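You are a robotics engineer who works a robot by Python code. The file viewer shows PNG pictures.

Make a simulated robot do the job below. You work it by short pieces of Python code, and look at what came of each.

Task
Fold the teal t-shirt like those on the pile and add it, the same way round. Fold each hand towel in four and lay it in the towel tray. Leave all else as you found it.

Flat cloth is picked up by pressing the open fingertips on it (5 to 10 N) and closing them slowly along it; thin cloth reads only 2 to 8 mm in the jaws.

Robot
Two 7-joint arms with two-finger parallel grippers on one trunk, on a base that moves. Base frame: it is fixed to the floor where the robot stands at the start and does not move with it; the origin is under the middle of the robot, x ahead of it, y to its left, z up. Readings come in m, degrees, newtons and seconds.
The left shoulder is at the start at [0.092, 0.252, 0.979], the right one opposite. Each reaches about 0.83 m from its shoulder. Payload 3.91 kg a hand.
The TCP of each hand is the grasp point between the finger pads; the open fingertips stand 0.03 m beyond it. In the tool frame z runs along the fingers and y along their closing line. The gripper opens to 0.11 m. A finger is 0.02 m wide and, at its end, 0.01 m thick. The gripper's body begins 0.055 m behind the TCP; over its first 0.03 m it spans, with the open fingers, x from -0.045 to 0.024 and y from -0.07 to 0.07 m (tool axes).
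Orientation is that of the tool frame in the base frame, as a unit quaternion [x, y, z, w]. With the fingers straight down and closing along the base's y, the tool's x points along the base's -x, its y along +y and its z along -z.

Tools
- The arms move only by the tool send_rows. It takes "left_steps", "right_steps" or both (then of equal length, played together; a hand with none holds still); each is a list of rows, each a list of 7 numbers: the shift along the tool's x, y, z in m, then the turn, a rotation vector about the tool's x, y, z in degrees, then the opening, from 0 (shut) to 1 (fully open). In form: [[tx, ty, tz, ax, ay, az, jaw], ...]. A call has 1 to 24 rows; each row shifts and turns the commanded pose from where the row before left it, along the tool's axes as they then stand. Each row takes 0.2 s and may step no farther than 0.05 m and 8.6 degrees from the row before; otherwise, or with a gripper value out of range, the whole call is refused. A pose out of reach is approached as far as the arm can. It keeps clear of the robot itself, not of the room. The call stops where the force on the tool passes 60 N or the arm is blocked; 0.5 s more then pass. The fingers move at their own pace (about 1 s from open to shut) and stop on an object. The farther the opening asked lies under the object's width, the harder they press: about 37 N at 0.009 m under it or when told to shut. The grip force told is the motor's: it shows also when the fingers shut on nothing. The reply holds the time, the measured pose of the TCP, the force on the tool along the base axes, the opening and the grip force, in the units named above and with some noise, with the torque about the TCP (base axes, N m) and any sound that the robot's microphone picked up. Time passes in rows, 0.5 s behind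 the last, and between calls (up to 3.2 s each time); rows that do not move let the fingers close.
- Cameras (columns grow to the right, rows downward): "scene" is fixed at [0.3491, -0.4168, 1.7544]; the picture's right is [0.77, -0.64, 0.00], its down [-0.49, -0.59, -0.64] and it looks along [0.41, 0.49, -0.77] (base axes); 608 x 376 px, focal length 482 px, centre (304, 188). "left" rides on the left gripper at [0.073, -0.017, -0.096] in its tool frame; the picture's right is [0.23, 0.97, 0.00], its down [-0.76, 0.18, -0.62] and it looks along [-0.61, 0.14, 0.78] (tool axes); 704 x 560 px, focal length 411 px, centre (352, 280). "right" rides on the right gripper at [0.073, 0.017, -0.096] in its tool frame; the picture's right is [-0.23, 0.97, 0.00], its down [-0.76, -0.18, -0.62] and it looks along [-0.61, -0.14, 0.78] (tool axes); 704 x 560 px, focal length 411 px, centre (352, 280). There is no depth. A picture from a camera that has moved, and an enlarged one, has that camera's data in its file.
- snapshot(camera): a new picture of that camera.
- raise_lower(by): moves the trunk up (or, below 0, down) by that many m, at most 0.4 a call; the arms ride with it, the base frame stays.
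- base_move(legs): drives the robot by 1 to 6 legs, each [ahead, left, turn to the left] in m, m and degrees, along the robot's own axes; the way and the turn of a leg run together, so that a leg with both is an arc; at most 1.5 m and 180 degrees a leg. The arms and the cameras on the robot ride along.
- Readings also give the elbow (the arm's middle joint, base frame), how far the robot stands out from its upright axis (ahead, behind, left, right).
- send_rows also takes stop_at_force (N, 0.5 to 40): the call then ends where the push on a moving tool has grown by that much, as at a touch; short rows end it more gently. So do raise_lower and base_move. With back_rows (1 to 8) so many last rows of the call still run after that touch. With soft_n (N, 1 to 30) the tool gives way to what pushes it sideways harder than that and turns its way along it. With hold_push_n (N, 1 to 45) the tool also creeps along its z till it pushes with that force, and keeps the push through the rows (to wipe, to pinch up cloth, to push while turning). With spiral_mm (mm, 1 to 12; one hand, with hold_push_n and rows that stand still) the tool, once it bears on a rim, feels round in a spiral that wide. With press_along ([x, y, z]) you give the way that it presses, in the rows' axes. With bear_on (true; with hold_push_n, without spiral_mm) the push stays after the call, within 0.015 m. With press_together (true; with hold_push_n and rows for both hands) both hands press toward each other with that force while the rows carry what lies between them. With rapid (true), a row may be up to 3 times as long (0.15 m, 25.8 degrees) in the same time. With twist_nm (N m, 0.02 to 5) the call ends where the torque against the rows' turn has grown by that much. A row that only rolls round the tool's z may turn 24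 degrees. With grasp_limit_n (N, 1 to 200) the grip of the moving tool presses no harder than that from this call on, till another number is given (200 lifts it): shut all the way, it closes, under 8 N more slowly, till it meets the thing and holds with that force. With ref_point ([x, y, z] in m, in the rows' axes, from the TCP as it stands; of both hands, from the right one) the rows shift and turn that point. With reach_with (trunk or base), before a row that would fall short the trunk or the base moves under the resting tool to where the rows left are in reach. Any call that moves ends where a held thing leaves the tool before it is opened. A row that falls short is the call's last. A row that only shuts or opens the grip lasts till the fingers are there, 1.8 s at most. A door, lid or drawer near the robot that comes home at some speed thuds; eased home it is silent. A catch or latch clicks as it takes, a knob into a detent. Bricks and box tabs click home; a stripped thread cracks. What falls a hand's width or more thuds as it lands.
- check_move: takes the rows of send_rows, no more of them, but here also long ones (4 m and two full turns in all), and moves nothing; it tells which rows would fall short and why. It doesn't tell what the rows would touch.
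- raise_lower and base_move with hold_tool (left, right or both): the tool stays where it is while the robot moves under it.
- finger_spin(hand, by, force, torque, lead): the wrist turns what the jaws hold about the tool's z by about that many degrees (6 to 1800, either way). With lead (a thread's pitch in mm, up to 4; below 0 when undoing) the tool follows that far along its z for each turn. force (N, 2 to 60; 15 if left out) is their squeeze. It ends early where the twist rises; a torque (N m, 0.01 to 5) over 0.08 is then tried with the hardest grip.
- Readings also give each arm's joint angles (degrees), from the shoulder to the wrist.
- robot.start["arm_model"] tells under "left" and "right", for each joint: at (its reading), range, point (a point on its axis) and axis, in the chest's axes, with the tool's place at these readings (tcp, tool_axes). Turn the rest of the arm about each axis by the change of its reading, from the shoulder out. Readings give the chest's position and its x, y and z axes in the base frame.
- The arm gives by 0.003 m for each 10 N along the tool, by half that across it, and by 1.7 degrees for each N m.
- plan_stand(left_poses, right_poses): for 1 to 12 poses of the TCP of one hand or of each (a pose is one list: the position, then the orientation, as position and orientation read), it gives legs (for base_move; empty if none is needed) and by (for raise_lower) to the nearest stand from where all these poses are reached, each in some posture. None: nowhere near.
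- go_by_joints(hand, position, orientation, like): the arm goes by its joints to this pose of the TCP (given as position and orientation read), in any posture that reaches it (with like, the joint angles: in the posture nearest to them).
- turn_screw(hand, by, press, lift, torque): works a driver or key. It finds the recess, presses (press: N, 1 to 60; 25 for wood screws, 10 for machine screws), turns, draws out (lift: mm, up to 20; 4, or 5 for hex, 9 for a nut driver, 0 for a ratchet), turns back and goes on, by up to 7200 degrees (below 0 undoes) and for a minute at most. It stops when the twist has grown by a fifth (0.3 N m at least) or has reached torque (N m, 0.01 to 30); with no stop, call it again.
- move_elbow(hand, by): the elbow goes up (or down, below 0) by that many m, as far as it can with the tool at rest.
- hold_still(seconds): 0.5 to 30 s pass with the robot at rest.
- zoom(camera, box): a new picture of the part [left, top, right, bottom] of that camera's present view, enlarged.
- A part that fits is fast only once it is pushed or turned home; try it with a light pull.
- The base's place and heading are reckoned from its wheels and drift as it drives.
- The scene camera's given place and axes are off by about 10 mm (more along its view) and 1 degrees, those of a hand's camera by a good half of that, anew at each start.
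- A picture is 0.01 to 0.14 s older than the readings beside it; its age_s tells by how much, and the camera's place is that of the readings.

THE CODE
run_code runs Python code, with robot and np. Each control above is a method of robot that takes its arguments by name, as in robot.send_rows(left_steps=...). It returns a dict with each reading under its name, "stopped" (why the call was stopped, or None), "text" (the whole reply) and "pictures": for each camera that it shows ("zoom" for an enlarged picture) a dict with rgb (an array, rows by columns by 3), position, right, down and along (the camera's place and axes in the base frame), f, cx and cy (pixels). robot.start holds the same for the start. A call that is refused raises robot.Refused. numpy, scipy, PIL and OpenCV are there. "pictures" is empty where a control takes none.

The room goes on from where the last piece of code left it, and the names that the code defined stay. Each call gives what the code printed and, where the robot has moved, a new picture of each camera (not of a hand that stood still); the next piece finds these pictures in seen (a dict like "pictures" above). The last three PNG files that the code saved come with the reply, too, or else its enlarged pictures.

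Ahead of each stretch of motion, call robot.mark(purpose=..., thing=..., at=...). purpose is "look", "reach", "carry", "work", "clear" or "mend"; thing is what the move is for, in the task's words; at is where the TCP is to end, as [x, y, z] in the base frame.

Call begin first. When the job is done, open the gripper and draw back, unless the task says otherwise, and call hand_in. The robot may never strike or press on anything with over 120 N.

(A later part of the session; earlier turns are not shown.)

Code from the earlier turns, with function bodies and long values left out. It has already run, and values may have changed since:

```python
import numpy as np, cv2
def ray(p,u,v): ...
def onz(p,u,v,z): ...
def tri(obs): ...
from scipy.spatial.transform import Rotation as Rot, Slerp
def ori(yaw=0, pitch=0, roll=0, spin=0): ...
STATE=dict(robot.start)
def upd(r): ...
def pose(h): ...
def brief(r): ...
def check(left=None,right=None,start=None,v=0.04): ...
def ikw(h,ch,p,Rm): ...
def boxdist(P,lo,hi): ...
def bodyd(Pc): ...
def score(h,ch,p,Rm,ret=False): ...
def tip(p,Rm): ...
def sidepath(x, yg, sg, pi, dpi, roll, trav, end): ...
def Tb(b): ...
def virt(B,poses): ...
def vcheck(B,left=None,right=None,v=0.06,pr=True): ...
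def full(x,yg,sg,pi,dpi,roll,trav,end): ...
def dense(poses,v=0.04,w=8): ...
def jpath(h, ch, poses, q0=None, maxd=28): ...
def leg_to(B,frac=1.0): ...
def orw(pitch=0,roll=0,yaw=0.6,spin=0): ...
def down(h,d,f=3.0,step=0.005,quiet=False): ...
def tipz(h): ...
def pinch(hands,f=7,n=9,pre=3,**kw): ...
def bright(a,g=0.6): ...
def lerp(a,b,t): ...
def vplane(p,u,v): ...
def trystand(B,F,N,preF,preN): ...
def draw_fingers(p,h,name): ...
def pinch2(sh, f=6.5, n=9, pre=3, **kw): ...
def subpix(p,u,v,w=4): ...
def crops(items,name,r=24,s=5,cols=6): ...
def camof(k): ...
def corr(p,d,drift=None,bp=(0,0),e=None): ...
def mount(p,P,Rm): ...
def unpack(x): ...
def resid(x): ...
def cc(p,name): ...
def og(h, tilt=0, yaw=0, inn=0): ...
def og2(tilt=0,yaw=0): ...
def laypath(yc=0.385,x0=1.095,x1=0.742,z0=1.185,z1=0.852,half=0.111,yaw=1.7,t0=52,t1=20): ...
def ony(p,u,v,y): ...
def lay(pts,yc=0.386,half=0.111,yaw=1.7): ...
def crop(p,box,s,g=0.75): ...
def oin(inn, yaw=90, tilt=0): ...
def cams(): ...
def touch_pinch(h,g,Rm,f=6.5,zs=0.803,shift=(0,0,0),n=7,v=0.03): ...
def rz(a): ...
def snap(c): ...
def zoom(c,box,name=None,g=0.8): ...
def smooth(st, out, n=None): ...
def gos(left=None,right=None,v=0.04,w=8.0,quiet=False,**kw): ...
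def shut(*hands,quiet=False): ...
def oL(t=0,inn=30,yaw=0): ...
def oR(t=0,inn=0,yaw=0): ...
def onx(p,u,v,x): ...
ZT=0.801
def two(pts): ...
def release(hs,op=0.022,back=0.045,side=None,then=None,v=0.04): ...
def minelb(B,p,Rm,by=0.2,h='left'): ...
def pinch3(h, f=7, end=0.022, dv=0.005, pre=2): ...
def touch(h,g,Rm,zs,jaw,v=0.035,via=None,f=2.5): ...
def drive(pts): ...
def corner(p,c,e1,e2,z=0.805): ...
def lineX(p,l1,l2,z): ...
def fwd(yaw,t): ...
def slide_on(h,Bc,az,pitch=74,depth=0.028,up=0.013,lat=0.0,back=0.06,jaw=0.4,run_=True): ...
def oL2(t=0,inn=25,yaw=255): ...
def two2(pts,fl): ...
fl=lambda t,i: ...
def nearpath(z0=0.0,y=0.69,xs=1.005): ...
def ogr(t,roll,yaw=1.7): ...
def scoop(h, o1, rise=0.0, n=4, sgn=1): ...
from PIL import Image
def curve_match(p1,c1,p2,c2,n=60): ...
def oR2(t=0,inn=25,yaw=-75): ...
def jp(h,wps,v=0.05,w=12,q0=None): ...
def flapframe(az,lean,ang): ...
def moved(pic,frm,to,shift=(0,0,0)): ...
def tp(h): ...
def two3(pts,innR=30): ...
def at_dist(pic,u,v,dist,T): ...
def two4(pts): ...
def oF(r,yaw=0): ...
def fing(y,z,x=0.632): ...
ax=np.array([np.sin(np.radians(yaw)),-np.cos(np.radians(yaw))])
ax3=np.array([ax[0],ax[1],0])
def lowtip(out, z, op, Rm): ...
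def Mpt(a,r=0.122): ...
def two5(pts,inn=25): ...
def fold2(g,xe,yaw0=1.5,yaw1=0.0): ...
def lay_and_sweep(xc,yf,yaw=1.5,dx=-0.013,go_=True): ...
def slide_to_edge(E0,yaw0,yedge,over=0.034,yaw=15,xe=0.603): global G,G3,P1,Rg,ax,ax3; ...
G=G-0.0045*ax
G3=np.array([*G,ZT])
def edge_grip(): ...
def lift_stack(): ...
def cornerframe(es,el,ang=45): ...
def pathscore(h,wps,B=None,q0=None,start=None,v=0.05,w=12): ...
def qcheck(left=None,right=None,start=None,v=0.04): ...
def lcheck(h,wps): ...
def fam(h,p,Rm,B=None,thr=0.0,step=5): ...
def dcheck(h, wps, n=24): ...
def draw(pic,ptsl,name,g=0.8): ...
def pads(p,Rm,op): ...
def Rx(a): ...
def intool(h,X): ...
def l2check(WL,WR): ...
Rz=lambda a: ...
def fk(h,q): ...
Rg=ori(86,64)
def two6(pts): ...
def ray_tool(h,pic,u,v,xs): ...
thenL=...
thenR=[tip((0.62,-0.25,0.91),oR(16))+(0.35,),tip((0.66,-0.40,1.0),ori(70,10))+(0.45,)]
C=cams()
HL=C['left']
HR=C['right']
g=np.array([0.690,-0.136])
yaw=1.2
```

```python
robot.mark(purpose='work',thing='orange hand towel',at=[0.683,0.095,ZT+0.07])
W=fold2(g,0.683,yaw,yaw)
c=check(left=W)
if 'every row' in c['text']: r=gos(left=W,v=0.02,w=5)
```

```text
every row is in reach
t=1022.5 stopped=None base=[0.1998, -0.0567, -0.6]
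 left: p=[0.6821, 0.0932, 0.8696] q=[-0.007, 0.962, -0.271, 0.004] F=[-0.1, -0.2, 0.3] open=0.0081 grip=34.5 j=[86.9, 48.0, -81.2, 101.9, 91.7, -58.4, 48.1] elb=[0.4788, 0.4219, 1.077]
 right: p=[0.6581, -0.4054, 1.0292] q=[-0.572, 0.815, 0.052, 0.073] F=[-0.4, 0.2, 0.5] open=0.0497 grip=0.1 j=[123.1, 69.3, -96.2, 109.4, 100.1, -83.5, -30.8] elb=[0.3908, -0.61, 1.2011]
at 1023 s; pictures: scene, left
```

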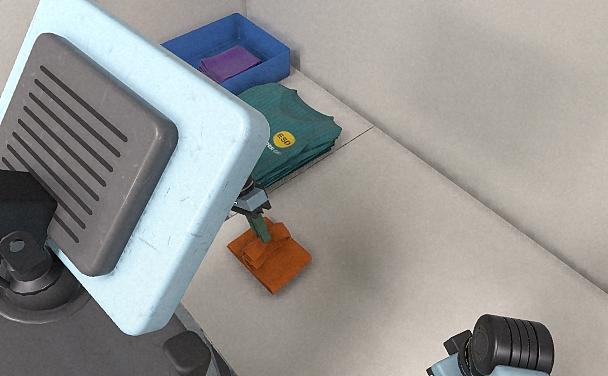

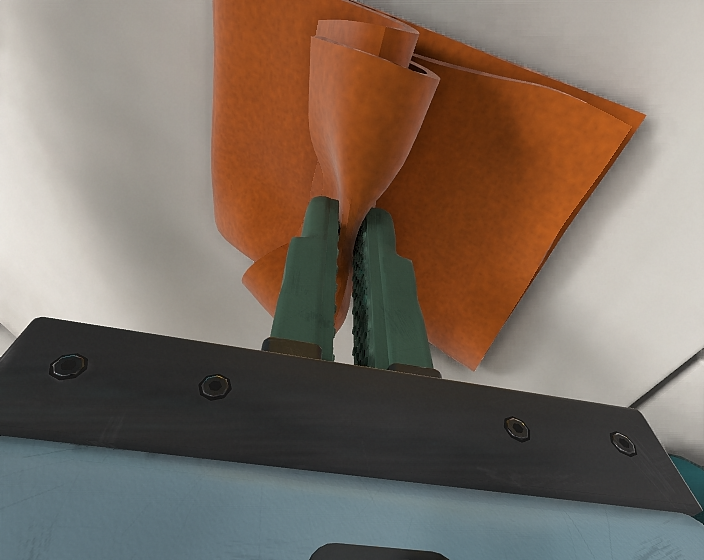

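```python
HL=cams()['left']
for nm,(u,v),z in [('low near',(646,116),0.004),('top near',(631,126),0.008),('far',(474,371),0.008),('mid',(560,235),0.006),('fold far',(216,228),0.015),('fold near',(214,5),0.015)]:
    print(nm,onz(HL,u,v,ZT+z))
ZS=zoom('scene',(215,200,325,305),'zs.png',0.7)
```

```text
low near [0.621 0.147 0.805]
top near [0.624 0.145 0.809]
far [0.743 0.147 0.809]
mid [0.665 0.145 0.807]
fold far [ 0.745 -0.014  0.816]
fold near [ 0.636 -0.021  0.816]
at 1023 s; pictures: zs.png
```

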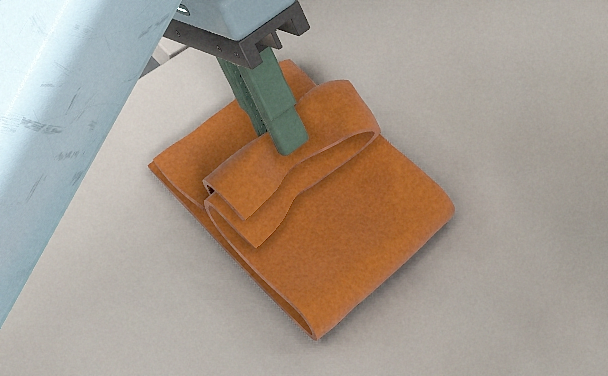

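```python
r=lay_and_sweep(0.682,0.094,yaw=0.6)
ZS=zoom('scene',(215,200,325,305),'zs.png',0.7)
```

```text
every row is in reach
t=1031.3 stopped=None base=[0.1998, -0.0567, -0.6]
 left: p=[0.682, 0.1389, 0.9206] q=[-0.008, 1.0, 0.002, 0.001] F=[-0.4, -0.2, 0.2] open=0.0656 grip=0.0 j=[103.2, 42.8, -89.6, 105.3, 81.7, -86.2, 64.1] elb=[0.517, 0.3979, 1.1359]
 right: p=[0.6581, -0.4054, 1.0291] q=[-0.572, 0.815, 0.052, 0.073] F=[-0.4, 0.1, 0.5] open=0.0497 grip=0.0 j=[123.0, 69.3, -96.2, 109.4, 100.1, -83.4, -30.8] elb=[0.3909, -0.61, 1.2021]
at 1031 s; pictures: scene, left, zs.png
```

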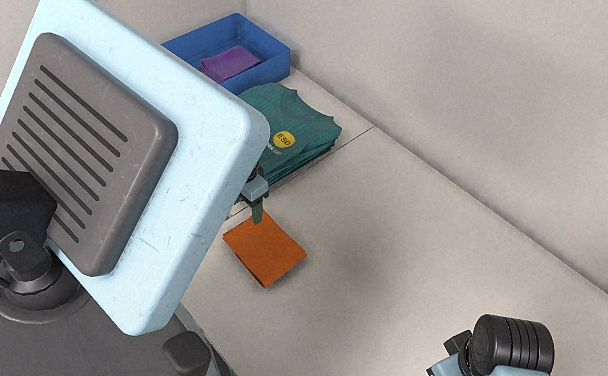

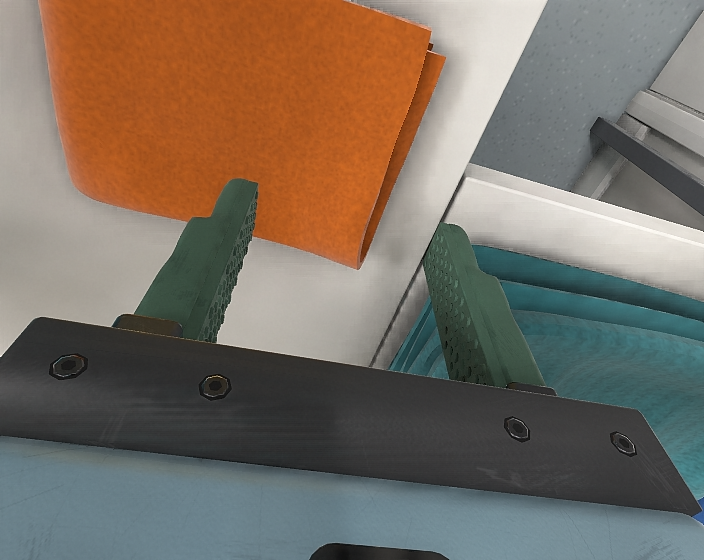

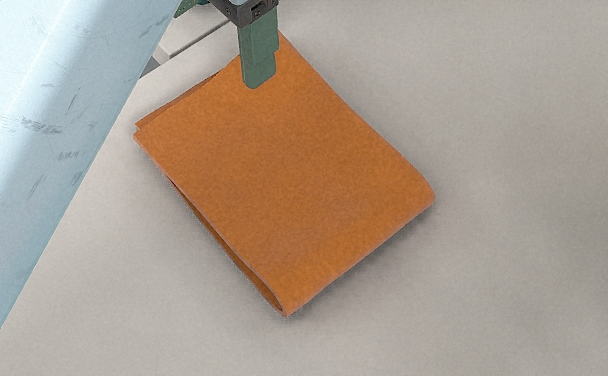

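```python
HL=cams()['left']; HS=cams()['scene']
for nm,(u,v),z in [('top near',(431,28),0.012),('2nd near',(445,56),0.008),('far',(358,268),0.008),('fold far',(76,188),0.015),('fold near',(40,0),0.015),('edge',(545,0),0.0),('edge',(469,163),0.0)]:
    print(nm,onz(HL,u,v,ZT+z))
ZL=zoom('left',(300,0,500,160),'zl.png',0.7)
ZR=zoom('right',(380,200,600,380),'zr.png',0.7)
ZS=zoom('scene',(215,215,275,295),'zs.png',0.6)
```

```text
top near [0.621 0.162 0.813]
2nd near [0.63  0.173 0.809]
far [0.759 0.166 0.809]
fold far [0.739 0.001 0.816]
fold near [ 0.652 -0.001  0.816]
edge [0.599 0.21  0.801]
edge [0.678 0.209 0.801]
at 1031 s; pictures: zl.png, zr.png, zs.png
```

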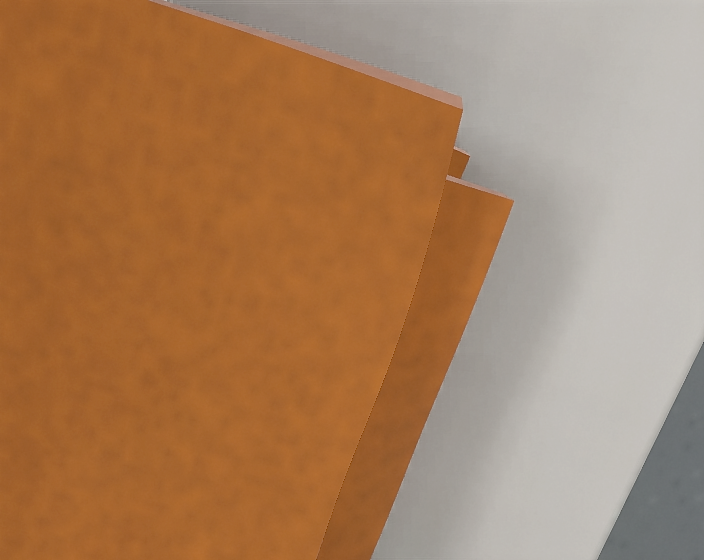

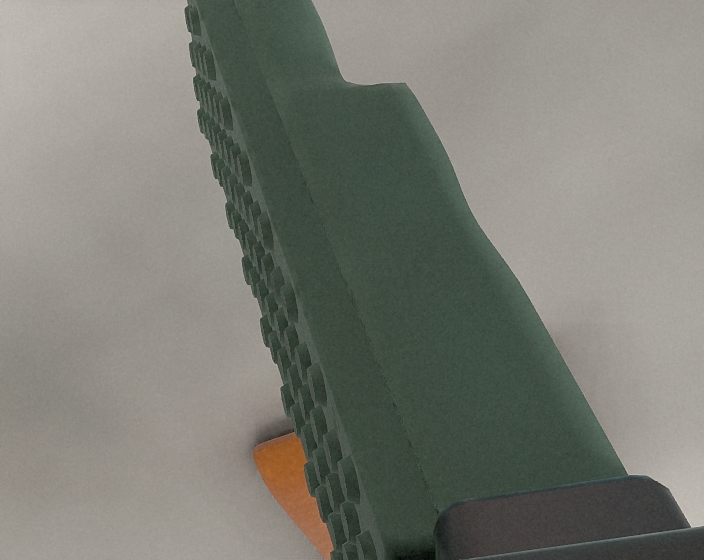

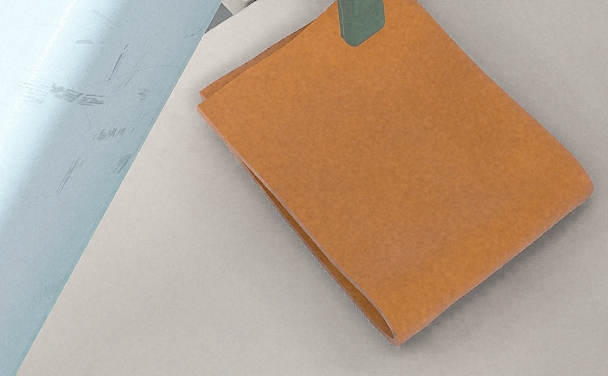

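```python
robot.mark(purpose='work',thing='orange hand towel',at=[0.627,0.158,ZT+0.045])
r=slide_to_edge((0.688,0.166),-1.0,0.213)
print(G)
```

```text
every row is in reach
touch (array([0.686, 0.074, 0.816]), np.float64(0.8159807020262873)) True
t=1036.8 stopped=None base=[0.1997, -0.0567, -0.6]
 left: p=[0.6273, 0.1577, 0.8452] q=[-0.129, 0.992, -0.002, 0.004] F=[-0.2, -1.7, 3.7] open=0.0684 grip=0.0 j=[92.8, 48.8, -92.0, 113.7, 71.0, -79.8, 82.1] elb=[0.4829, 0.4251, 1.0969]
 right: p=[0.6578, -0.4055, 1.0292] q=[-0.572, 0.815, 0.052, 0.073] F=[-0.2, 0.1, 0.3] open=0.0497 grip=0.0 j=[122.9, 69.3, -96.3, 109.4, 100.0, -83.4, -30.9] elb=[0.391, -0.61, 1.202]
t=1041.3 stopped=None base=[0.1998, -0.0567, -0.6]
 left: p=[0.5945, 0.2762, 0.8179] q=[-0.117, 0.86, -0.493, 0.061] F=[-0.3, -0.3, 0.9] open=0.1085 grip=0.0 j=[66.0, 77.7, -84.7, 98.0, 157.6, -40.7, -23.3] elb=[0.327, 0.515, 1.109]
 right: p=[0.6581, -0.4054, 1.029] q=[-0.572, 0.815, 0.052, 0.073] F=[-0.5, 0.2, 0.6] open=0.0497 grip=0.2 j=[122.7, 69.2, -96.4, 109.3, 100.0, -83.2, -30.9] elb=[0.391, -0.609, 1.2029]
[0.612 0.213]
at 1041 s; pictures: scene, left
```

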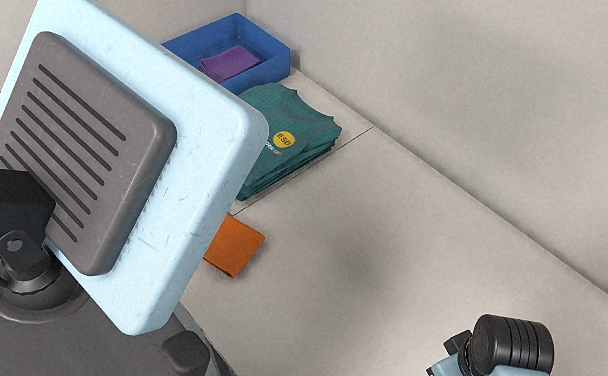

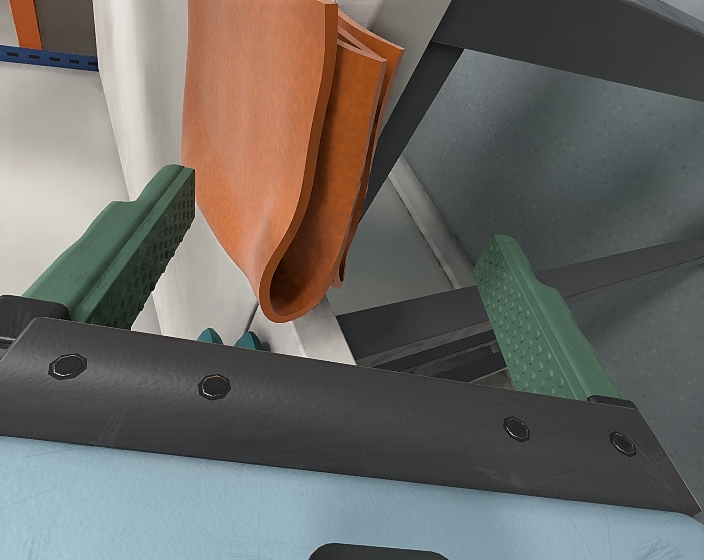

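```python
HL=cams()['left']
nrm=np.array([np.cos(np.radians(15)),np.sin(np.radians(15)),0])
def onplane(pic,u,v,P,n):
    o,d=ray(pic,u,v); return o+d*((P-o)@n)/(d@n)
for nm,(u,v),s in [('low near',(403,50),-0.06),('2nd near',(385,62),-0.055),('top near',(335,4),-0.062),('low far',(340,288),0.06),('top far',(280,322),0.064)]:
    X=onplane(HL,u,v,G3+s*nrm,nrm); print(nm,X,'out',round(-(X-G3)@ax3,3),'z',round(X[2]-ZT,3))
draw(HL,[((x,0.213,ZT),'red') for x in (0.53,0.55,0.57,0.6,0.63,0.66,0.672)]+[((x,0.2175,ZT),'blue') for x in (0.53,0.55,0.57,0.6,0.63,0.66,0.672)],'l.png')
ZL=zoom('left',(230,0,470,340),'zl.png',0.7)
```

```text
low near [0.545 0.232 0.797] out 0.035 z -0.004
2nd near [0.551 0.228 0.798] out 0.03 z -0.003
top near [0.559 0.173 0.788] out -0.024 z -0.013
low far [0.667 0.24  0.775] out 0.012 z -0.026
top far [0.668 0.252 0.813] out 0.023 z 0.012
at 1041 s; pictures: l.png, zl.png
```

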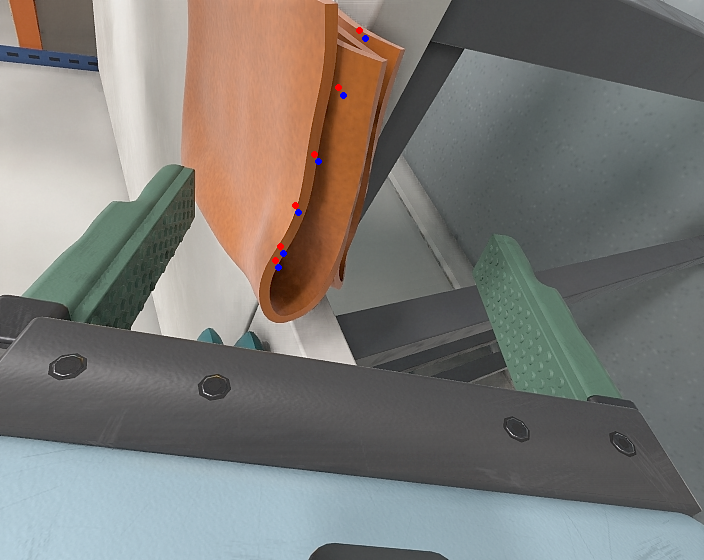

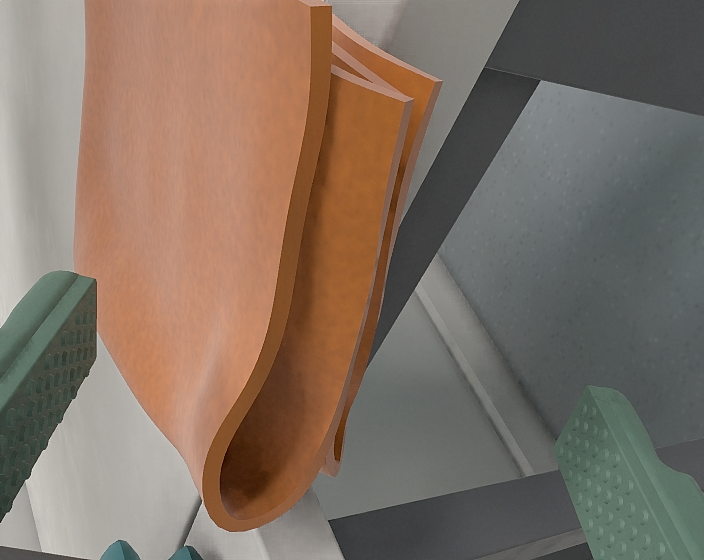

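```python
G=G-0.0045*ax; G3=np.array([*G,ZT])
robot.mark(purpose='reach',thing='orange hand towel',at=[float(v) for v in lowtip(0.005,0.005,0.013,Rg)[0]])
edge_grip()
```

```text
every row is in reach
None
t=1047.5 stopped=None base=[0.1998, -0.0567, -0.6]
 left: p=[0.6039, 0.2443, 0.8266] q=[-0.113, 0.859, -0.495, 0.066] F=[0.1, -0.4, 2.4] open=0.0097 grip=37.1 j=[60.3, 75.6, -75.9, 101.7, 150.2, -36.9, -15.4] elb=[0.3298, 0.5109, 1.0958]
 right: p=[0.658, -0.4055, 1.0291] q=[-0.572, 0.815, 0.052, 0.073] F=[-0.4, 0.1, 0.4] open=0.0497 grip=0.1 j=[122.8, 69.2, -96.4, 109.3, 100.0, -83.3, -30.9] elb=[0.391, -0.609, 1.2029]
at 1048 s; pictures: scene, left
```

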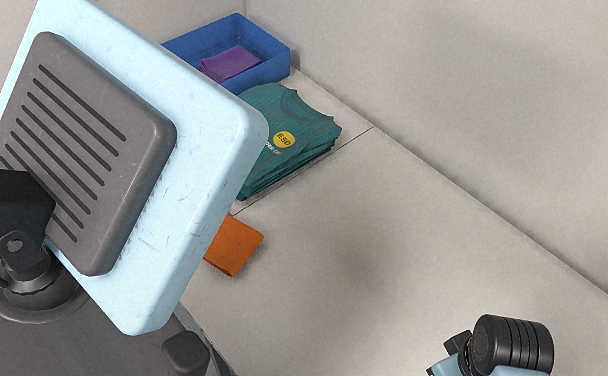

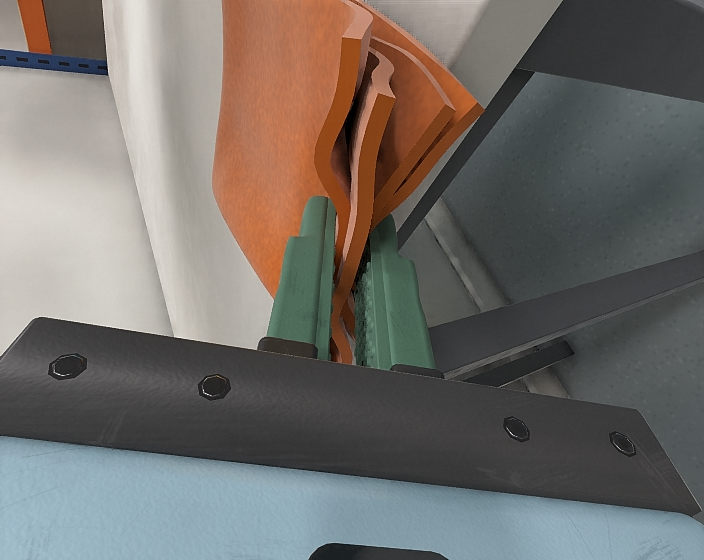

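```python
ZL=zoom('left',(320,150,440,290),'zl.png',0.6)
ZL2=zoom('left',(310,260,410,380),'zl2.png',0.6)
```

```text
at 1048 s; pictures: zl.png, zl2.png
```

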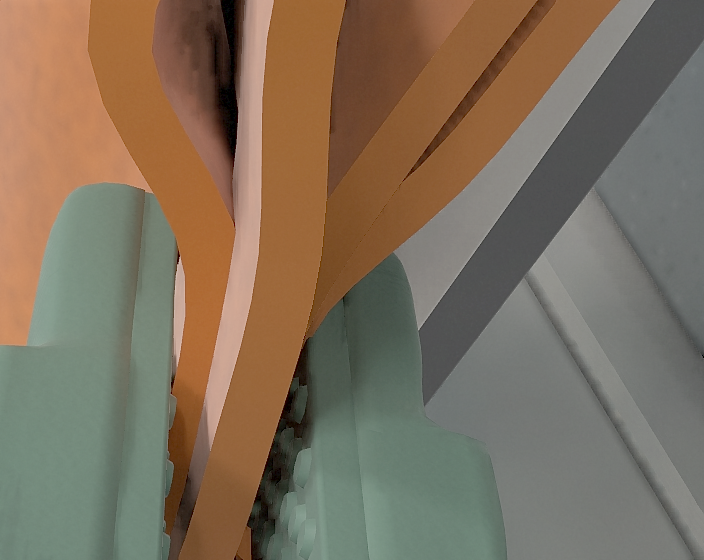

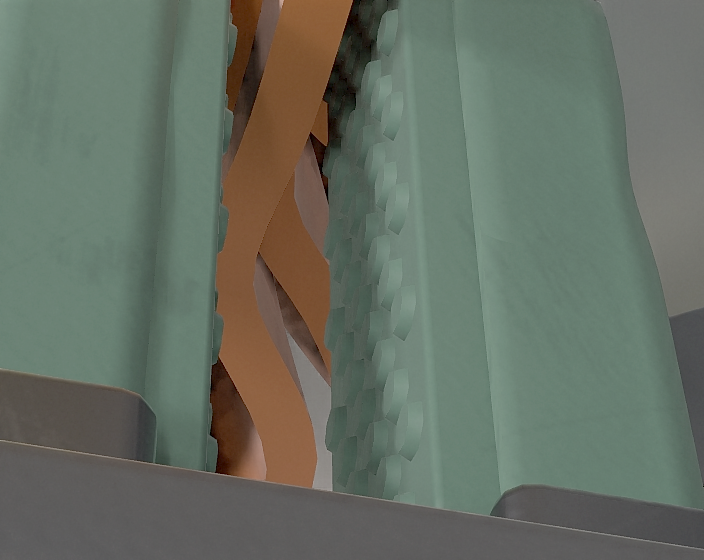

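```python
yaw=15
robot.mark(purpose='carry',thing='orange hand towel',at=[0.82,0.70,0.88])
W=[tip(G3+0.015*ax3+[0,0,0.06],oF(50,yaw))]
c=check(left=W)
if 'every row' in c['text']: r=gos(left=W,v=0.015,w=4)
```

```text
every row is in reach
t=1049.2 stopped=None base=[0.1998, -0.0567, -0.6]
 left: p=[0.6093, 0.2255, 0.8808] q=[-0.119, 0.898, -0.421, 0.056] F=[-0.1, -0.1, 0.3] open=0.0095 grip=37.2 j=[74.1, 79.1, -80.0, 113.6, 123.5, -35.9, 18.4] elb=[0.332, 0.5171, 1.1269]
 right: p=[0.6581, -0.4054, 1.0292] q=[-0.572, 0.815, 0.052, 0.073] F=[-0.3, 0.3, 0.5] open=0.0497 grip=0.1 j=[122.8, 69.2, -96.3, 109.3, 100.0, -83.3, -30.9] elb=[0.391, -0.609, 1.2029]
at 1049 s; pictures: scene, left
```

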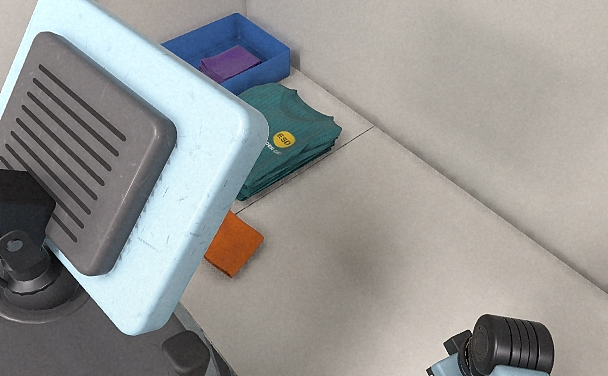

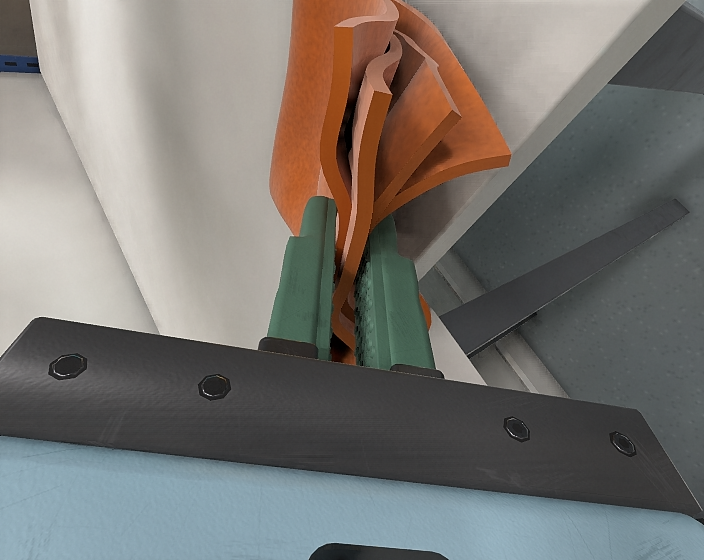

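```python
W=[tip(G3+0.06*ax3+[0,0,0.125],oF(24,yaw)),tip(G3+0.09*ax3+[0,0,0.18],oF(3,yaw+8)),tip((0.71,0.135,1.05),ori(60,0,-5)),tip((0.85,0.20,1.07),og2(20,1.7))]
c=check(left=W)
if 'every row' in c['text']: r=gos(left=W,v=0.03,w=5.5)
```

```text
every row is in reach
t=1057.5 stopped=None base=[0.1998, -0.0567, -0.6]
 left: p=[0.8385, 0.1996, 1.0974] q=[0.706, -0.687, 0.121, -0.124] F=[-0.2, -0.5, -0.1] open=0.0092 grip=36.6 j=[117.8, 38.6, -82.4, 80.0, 78.8, -87.3, 132.8] elb=[0.532, 0.3779, 1.212]
 right: p=[0.6583, -0.4051, 1.0291] q=[-0.572, 0.815, 0.052, 0.073] F=[-0.3, 0.1, 0.4] open=0.0497 grip=0.1 j=[122.5, 69.2, -96.5, 109.2, 99.9, -83.1, -30.9] elb=[0.3909, -0.609, 1.2039]
at 1058 s; pictures: scene, left
```

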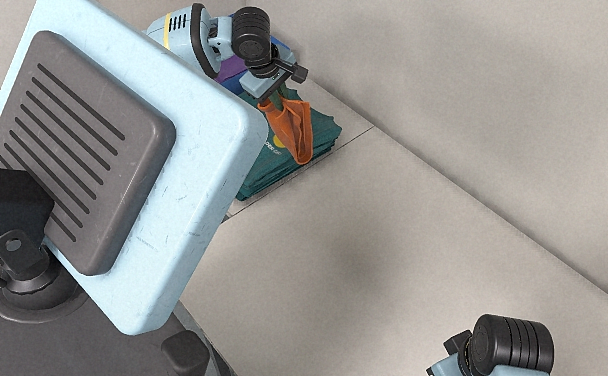

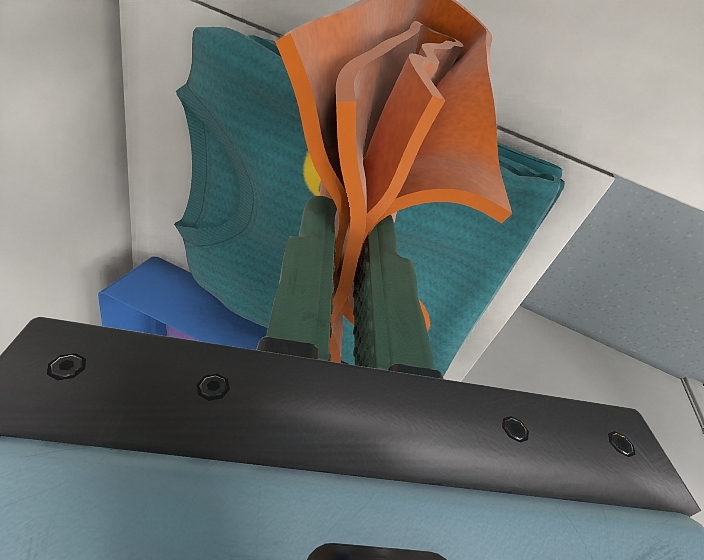

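```python
r=upd(robot.move_elbow(hand='left',by=0.09)); brief(r)
B7=(0.247,0.328,0)
lay=[(1.0,1.055,38),(1.098,0.972,58),(1.098,0.947,58),(1.066,0.922,51),(1.03,0.885,41),(1.003,0.85,33)]
Wl=[tip((x,0.70,z),og2(t,1.7)) for x,z,t in lay]
vcheck(B7,left=Wl)
print(STATE['left_elbow'][1]+0.385)
```

```text
t=1060.0 stopped=None base=[0.1998, -0.0567, -0.6]
 left: p=[0.8393, 0.1994, 1.0973] q=[0.707, -0.686, 0.12, -0.124] F=[-0.2, -0.3, -0.1] open=0.0092 grip=36.6 j=[140.1, 35.4, -117.9, 80.0, 100.3, -68.7, 133.2] elb=[0.5161, 0.3652, 1.2978]
 right: p=[0.6586, -0.4052, 1.0289] q=[-0.572, 0.815, 0.052, 0.073] F=[-0.2, 0.1, 0.4] open=0.0497 grip=0.0 j=[123.1, 69.3, -96.2, 109.4, 100.1, -83.5, -30.8] elb=[0.3909, -0.6101, 1.201]
(0.247, 0.328, 0) 10 every row is in reach
0.7502
at 1060 s; pictures: scene
```

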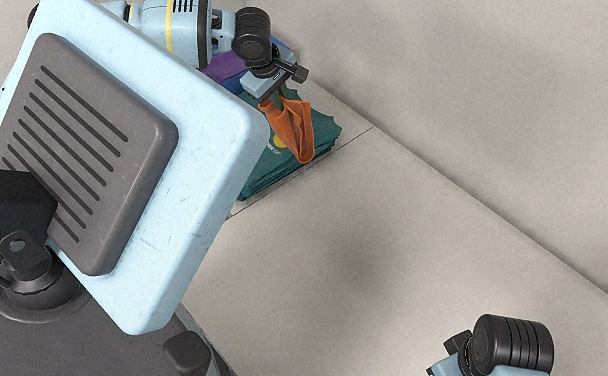

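```python
r=drive([(0.203,0.26,0),B7])
HL=snap('left'); Image.fromarray(bright(HL['rgb'],0.8)).save('l.png')
```

```text
t=1065.6 stopped=None base=[0.2457, 0.3331, 0.1]
 left: p=[0.8836, 0.5911, 1.0973] q=[0.708, -0.684, 0.119, -0.125] F=[0.0, -0.3, -0.3] open=0.0092 grip=36.7 j=[140.0, 35.4, -117.9, 80.0, 100.2, -68.8, 133.2] elb=[0.5598, 0.7549, 1.2979]
 right: p=[0.707, -0.0144, 1.0292] q=[-0.575, 0.813, 0.053, 0.073] F=[-0.6, 0.1, 0.5] open=0.0497 grip=0.1 j=[123.1, 69.3, -96.2, 109.4, 100.1, -83.5, -30.8] elb=[0.4409, -0.2208, 1.2009]
at 1066 s; pictures: scene, right, left, l.png
```

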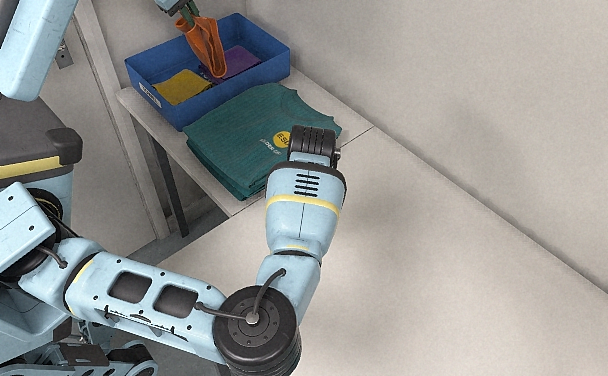

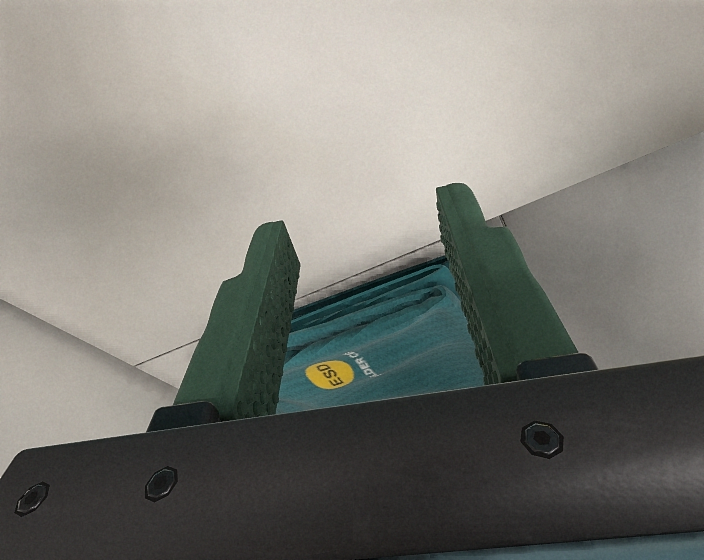

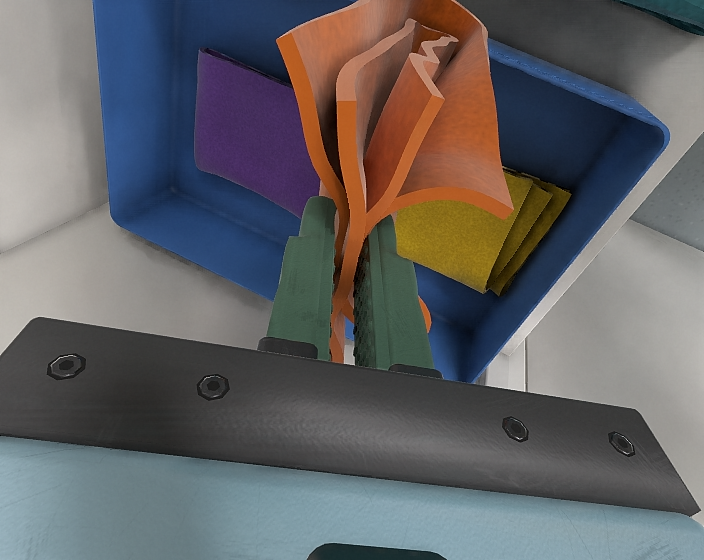

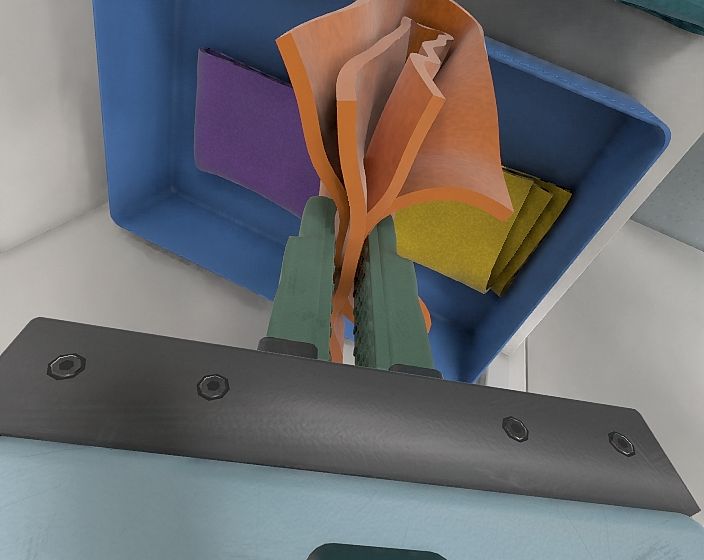

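```python
for nm,(u,v),z in [('purple far right',(199,51),0.823),('purple far left',(196,167),0.823),('purple left edge',(300,216),0.823),('purple right edge',(290,86),0.823),('rim far left',(112,220),0.895),('rim near right',(668,130),0.895),('rim right',(492,42),0.895),('yellow',(572,192),0.81),('yellow',(499,295),0.81),('yellow top',(532,180),0.825),('yellow top',(485,292),0.825),('yellow fold',(397,250),0.825)]:
    print(nm,onz(HL,u,v,z))
for u,v in [(278,40),(345,100),(440,100),(510,212)]:
    p,Rm=pose('left'); o,d=ray(HL,u,v); o=Rm.T@(o-p-0.03*Rm[:,2]); d=Rm.T@d
    print([np.round(o+d*(z-o[2])/d[2],3) for z in (-0.025,-0.015)])
```

```text
purple far right [1.133 0.626 0.823]
purple far left [1.132 0.748 0.823]
purple left edge [0.998 0.752 0.823]
purple right edge [1.035 0.625 0.823]
rim far left [1.185 0.81  0.895]
rim near right [0.757 0.546 0.895]
rim right [0.876 0.534 0.895]
yellow [0.762 0.624 0.81 ]
yellow [0.765 0.751 0.81 ]
yellow top [0.8   0.623 0.825]
yellow top [0.783 0.746 0.825]
yellow fold [0.884 0.741 0.825]
[array([ 0.059, -0.029, -0.025]), array([ 0.057, -0.031, -0.015])]
[array([ 0.05 , -0.012, -0.025]), array([ 0.047, -0.011, -0.015])]
[array([ 0.055,  0.012, -0.025]), array([ 0.053,  0.014, -0.015])]
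[array([ 0.03 ,  0.043, -0.025]), array([ 0.026,  0.049, -0.015])]
at 1066 s; pictures: none, as the robot has not moved
```

```python
Wl=[tip((x+0.004,0.686,z),og2(t,1.2)) for x,z,t in lay]
robot.mark(purpose='carry',thing='orange hand towel',at=[float(v) for v in Wl[-1][0]])
c=check(left=Wl)
if 'every row' in c['text']: r=gos(left=Wl[:3],v=[0.025,0.02,0.012],w=5)
ZS=zoom('scene',(150,0,310,110),'zs.png',0.7)
```

```text
every row is in reach
t=1071.3 stopped=None base=[0.2458, 0.3333, 0.1]
 left: p=[1.0756, 0.6849, 0.9628] q=[0.626, -0.61, 0.34, -0.348] F=[-0.1, -0.4, -0.1] open=0.0092 grip=37.1 j=[107.5, 22.5, -112.5, 30.5, 86.7, -17.2, 115.7] elb=[0.6149, 0.6861, 1.139]
 right: p=[0.7067, -0.0145, 1.0293] q=[-0.575, 0.813, 0.053, 0.073] F=[-0.5, 0.0, 0.3] open=0.0497 grip=0.1 j=[123.1, 69.3, -96.2, 109.4, 100.1, -83.5, -30.8] elb=[0.4409, -0.2201, 1.2011]
at 1071 s; pictures: scene, left, zs.png
```

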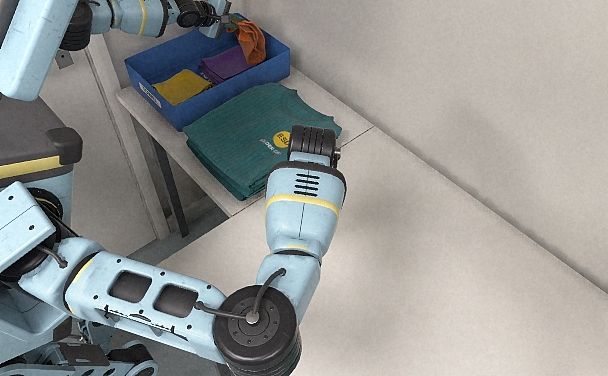

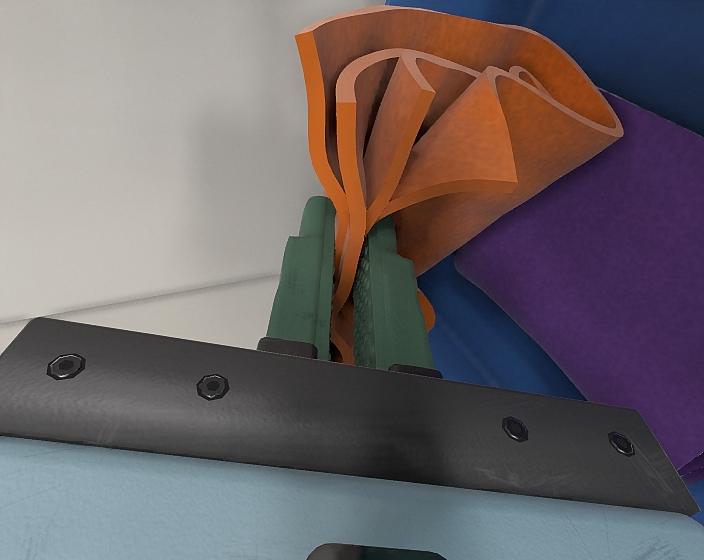

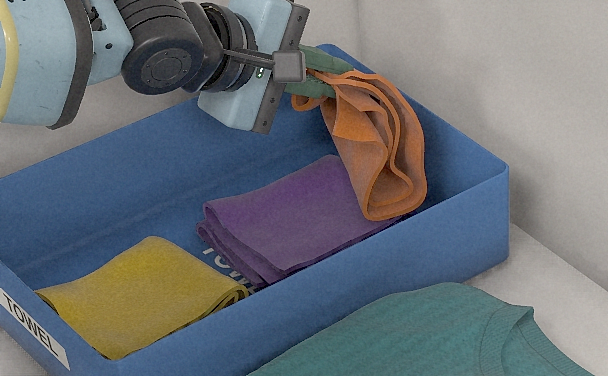

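```python
HL=cams()['left']
for z in (0.825,0.835,0.845): print(onz(HL,621,133,z),onz(ZS,372,220,z),onz(HL,457,262,0.82),onz(ZS,333,155,0.82),onz(HL,600,90,0.822))
print(tri([(HL,621,133),(ZS,372,220)]),tri([(HL,457,262),(ZS,333,155)]))
```

```text
[1.084 0.639 0.825] [1.059 0.685 0.825] [1.131 0.751 0.82 ] [1.094 0.801 0.82 ] [1.104 0.628 0.822]
[1.08  0.638 0.835] [1.051 0.673 0.835] [1.131 0.751 0.82 ] [1.094 0.801 0.82 ] [1.104 0.628 0.822]
[1.076 0.636 0.845] [1.044 0.661 0.845] [1.131 0.751 0.82 ] [1.094 0.801 0.82 ] [1.104 0.628 0.822]
(array([1.048, 0.637, 0.866]), [array([40.6, 37.4]), array([17.8, -9.2])]) (array([1.048, 0.687, 0.912]), [array([48.1, 43.1]), array([ 20.8, -13.5])])
at 1071 s; pictures: none, as the robot has not moved
```

```python
ZL=zoom('left',(420,0,704,280),'zl.png',0.6)
ZS=zoom('scene',(222,12,282,78),'zs.png',0.6)
for x in (1.115,1.125,1.135):
    print(x,qcheck(left=[tip((1.10,0.686,0.965),og2(58,1.2)),tip((x,0.686,0.965),og2(62,1.2)),tip((x,0.686,0.945),og2(62,1.2))])[:100])
```

```text
1.115 every row is in reach
1.125 left hand would fall short: row 2 (row 2: the arm is stretched; short by 0.009 m and 2.0 degrees; th
1.135 left hand would fall short: row 2 (row 2: the arm is stretched; short by 0.02 m and 2.0 degrees; the
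at 1071 s; pictures: scene, zl.png, zs.png
```

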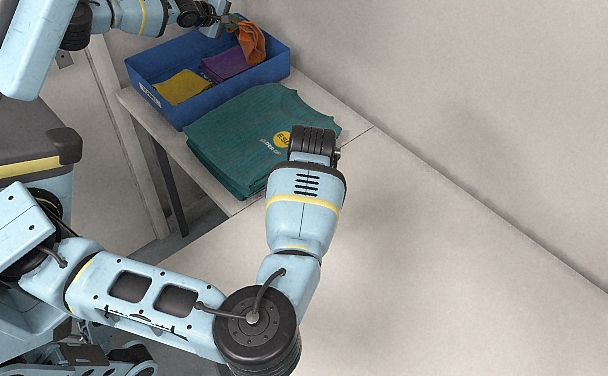

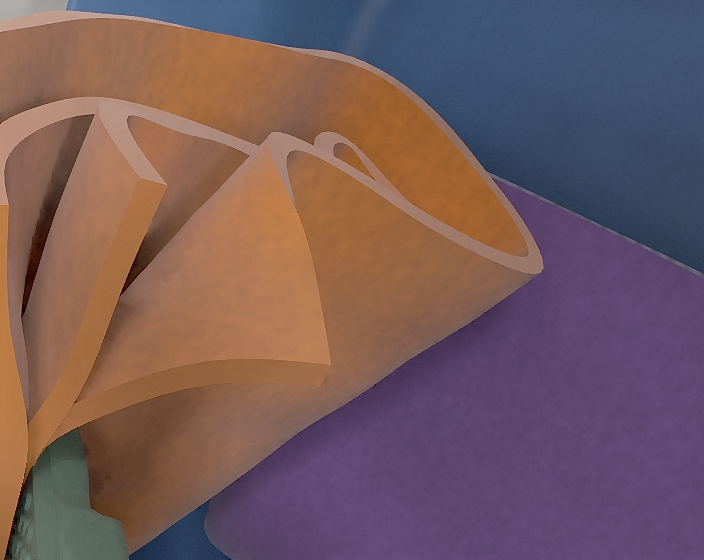

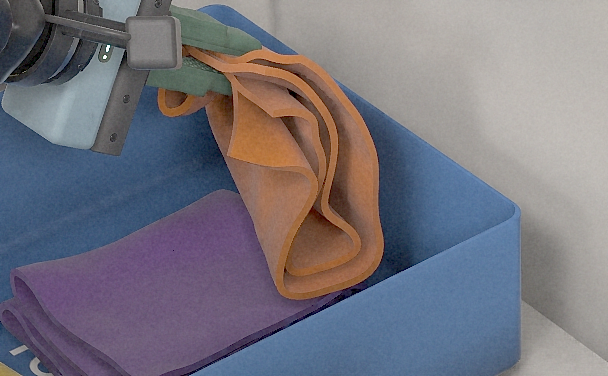

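```python
lay2=[(1.068,0.925,51),(1.026,0.888,41),(0.988,0.853,33)]
Wl=[tip((x,0.686,z),og2(t,1.2)) for x,z,t in lay2]
c=check(left=Wl)
if 'every row' in c['text']: r=gos(left=Wl,v=0.014,w=4)
ZS=zoom('scene',(175,15,275,100),'zs.png',0.6)
```

```text
every row is in reach
t=1075.1 stopped=None base=[0.2458, 0.3333, 0.1]
 left: p=[0.9725, 0.6866, 0.879] q=[0.683, -0.673, 0.201, -0.202] F=[0.5, -0.5, 0.6] open=0.0092 grip=37.1 j=[111.1, 33.8, -118.3, 55.2, 89.0, -35.4, 120.7] elb=[0.59, 0.7471, 1.156]
 right: p=[0.7066, -0.0146, 1.0293] q=[-0.575, 0.813, 0.053, 0.073] F=[-0.4, 0.3, 0.3] open=0.0497 grip=0.1 j=[123.1, 69.3, -96.1, 109.4, 100.1, -83.5, -30.8] elb=[0.4411, -0.221, 1.2009]
at 1075 s; pictures: scene, left, zs.png
```

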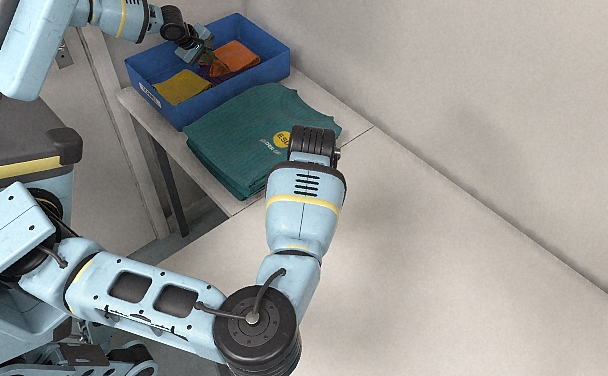

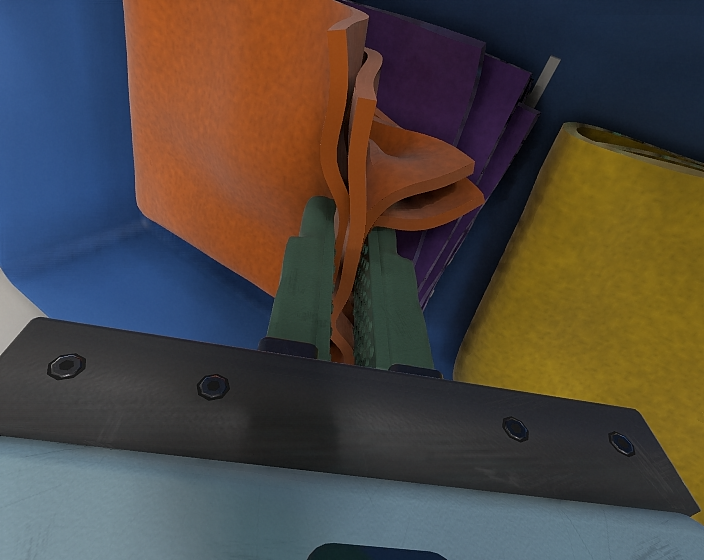

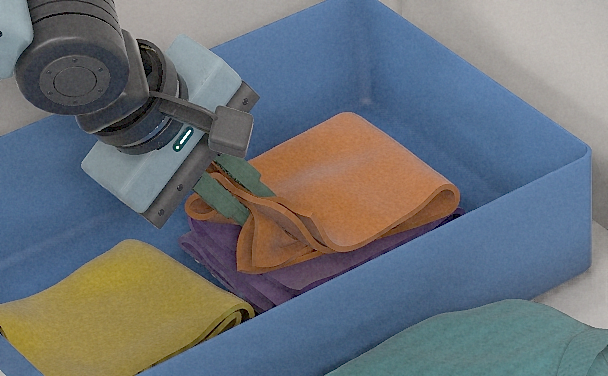

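```python
robot.mark(purpose='clear',thing='orange hand towel',at=[0.89,0.63,1.06])
r=release(['left'],op=0.034,back=0.048,side={'left':[-0.016,0,-0.006]},then={'left':[tip((0.93,0.68,0.96),og2(26,1.2))+(0.4,),tip((0.90,0.63,1.03),og2(18,1.2))+(0.42,)]})
ZS=zoom('scene',(175,15,275,100),'zs.png',0.6)
```

```text
every row is in reach
t=1078.4 stopped=None base=[0.2458, 0.3333, 0.1]
 left: p=[0.8913, 0.6282, 1.0588] q=[0.706, -0.691, 0.109, -0.111] F=[-0.1, -0.3, 0.4] open=0.0473 grip=0.1 j=[135.6, 38.2, -117.9, 76.9, 99.8, -67.2, 127.2] elb=[0.561, 0.7689, 1.2731]
 right: p=[0.7068, -0.0143, 1.0292] q=[-0.575, 0.813, 0.053, 0.073] F=[-0.3, 0.1, 0.3] open=0.0497 grip=0.0 j=[123.2, 69.3, -96.1, 109.4, 100.1, -83.6, -30.8] elb=[0.4409, -0.2199, 1.2009]
at 1078 s; pictures: scene, left, zs.png
```

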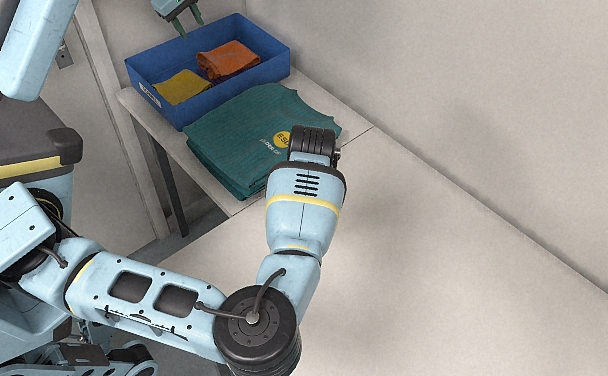

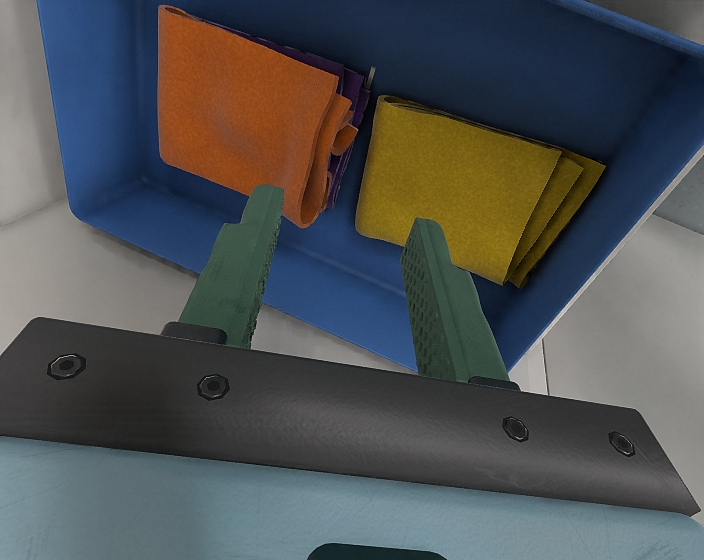

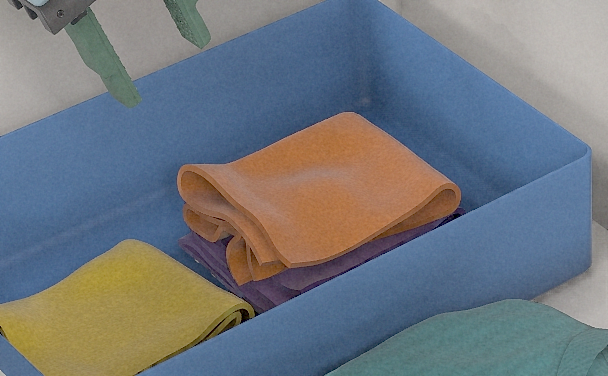

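```python
ZL=zoom('left',(250,40,410,240),'zl.png',0.6)
ZS=zoom('scene',(195,42,255,88),'zs.png',0.6)
HL=snap('left')
for nm,(u,v),z in [('top near',(338,77),0.845),('2nd',(351,101),0.84),('low',(358,130),0.835),('far loop',(304,227),0.85),('fold near',(159,7),0.845),('fold far',(162,160),0.845),('purple',(366,77),0.815)]:
    print(nm,onz(HL,u,v,z))
```

```text
top near [0.971 0.623 0.845]
2nd [0.958 0.638 0.84 ]
low [0.948 0.658 0.835]
far loop [0.97  0.754 0.85 ]
fold near [1.121 0.62  0.845]
fold far [1.122 0.747 0.845]
purple [0.957 0.623 0.815]
at 1078 s; pictures: zl.png, zs.png
```

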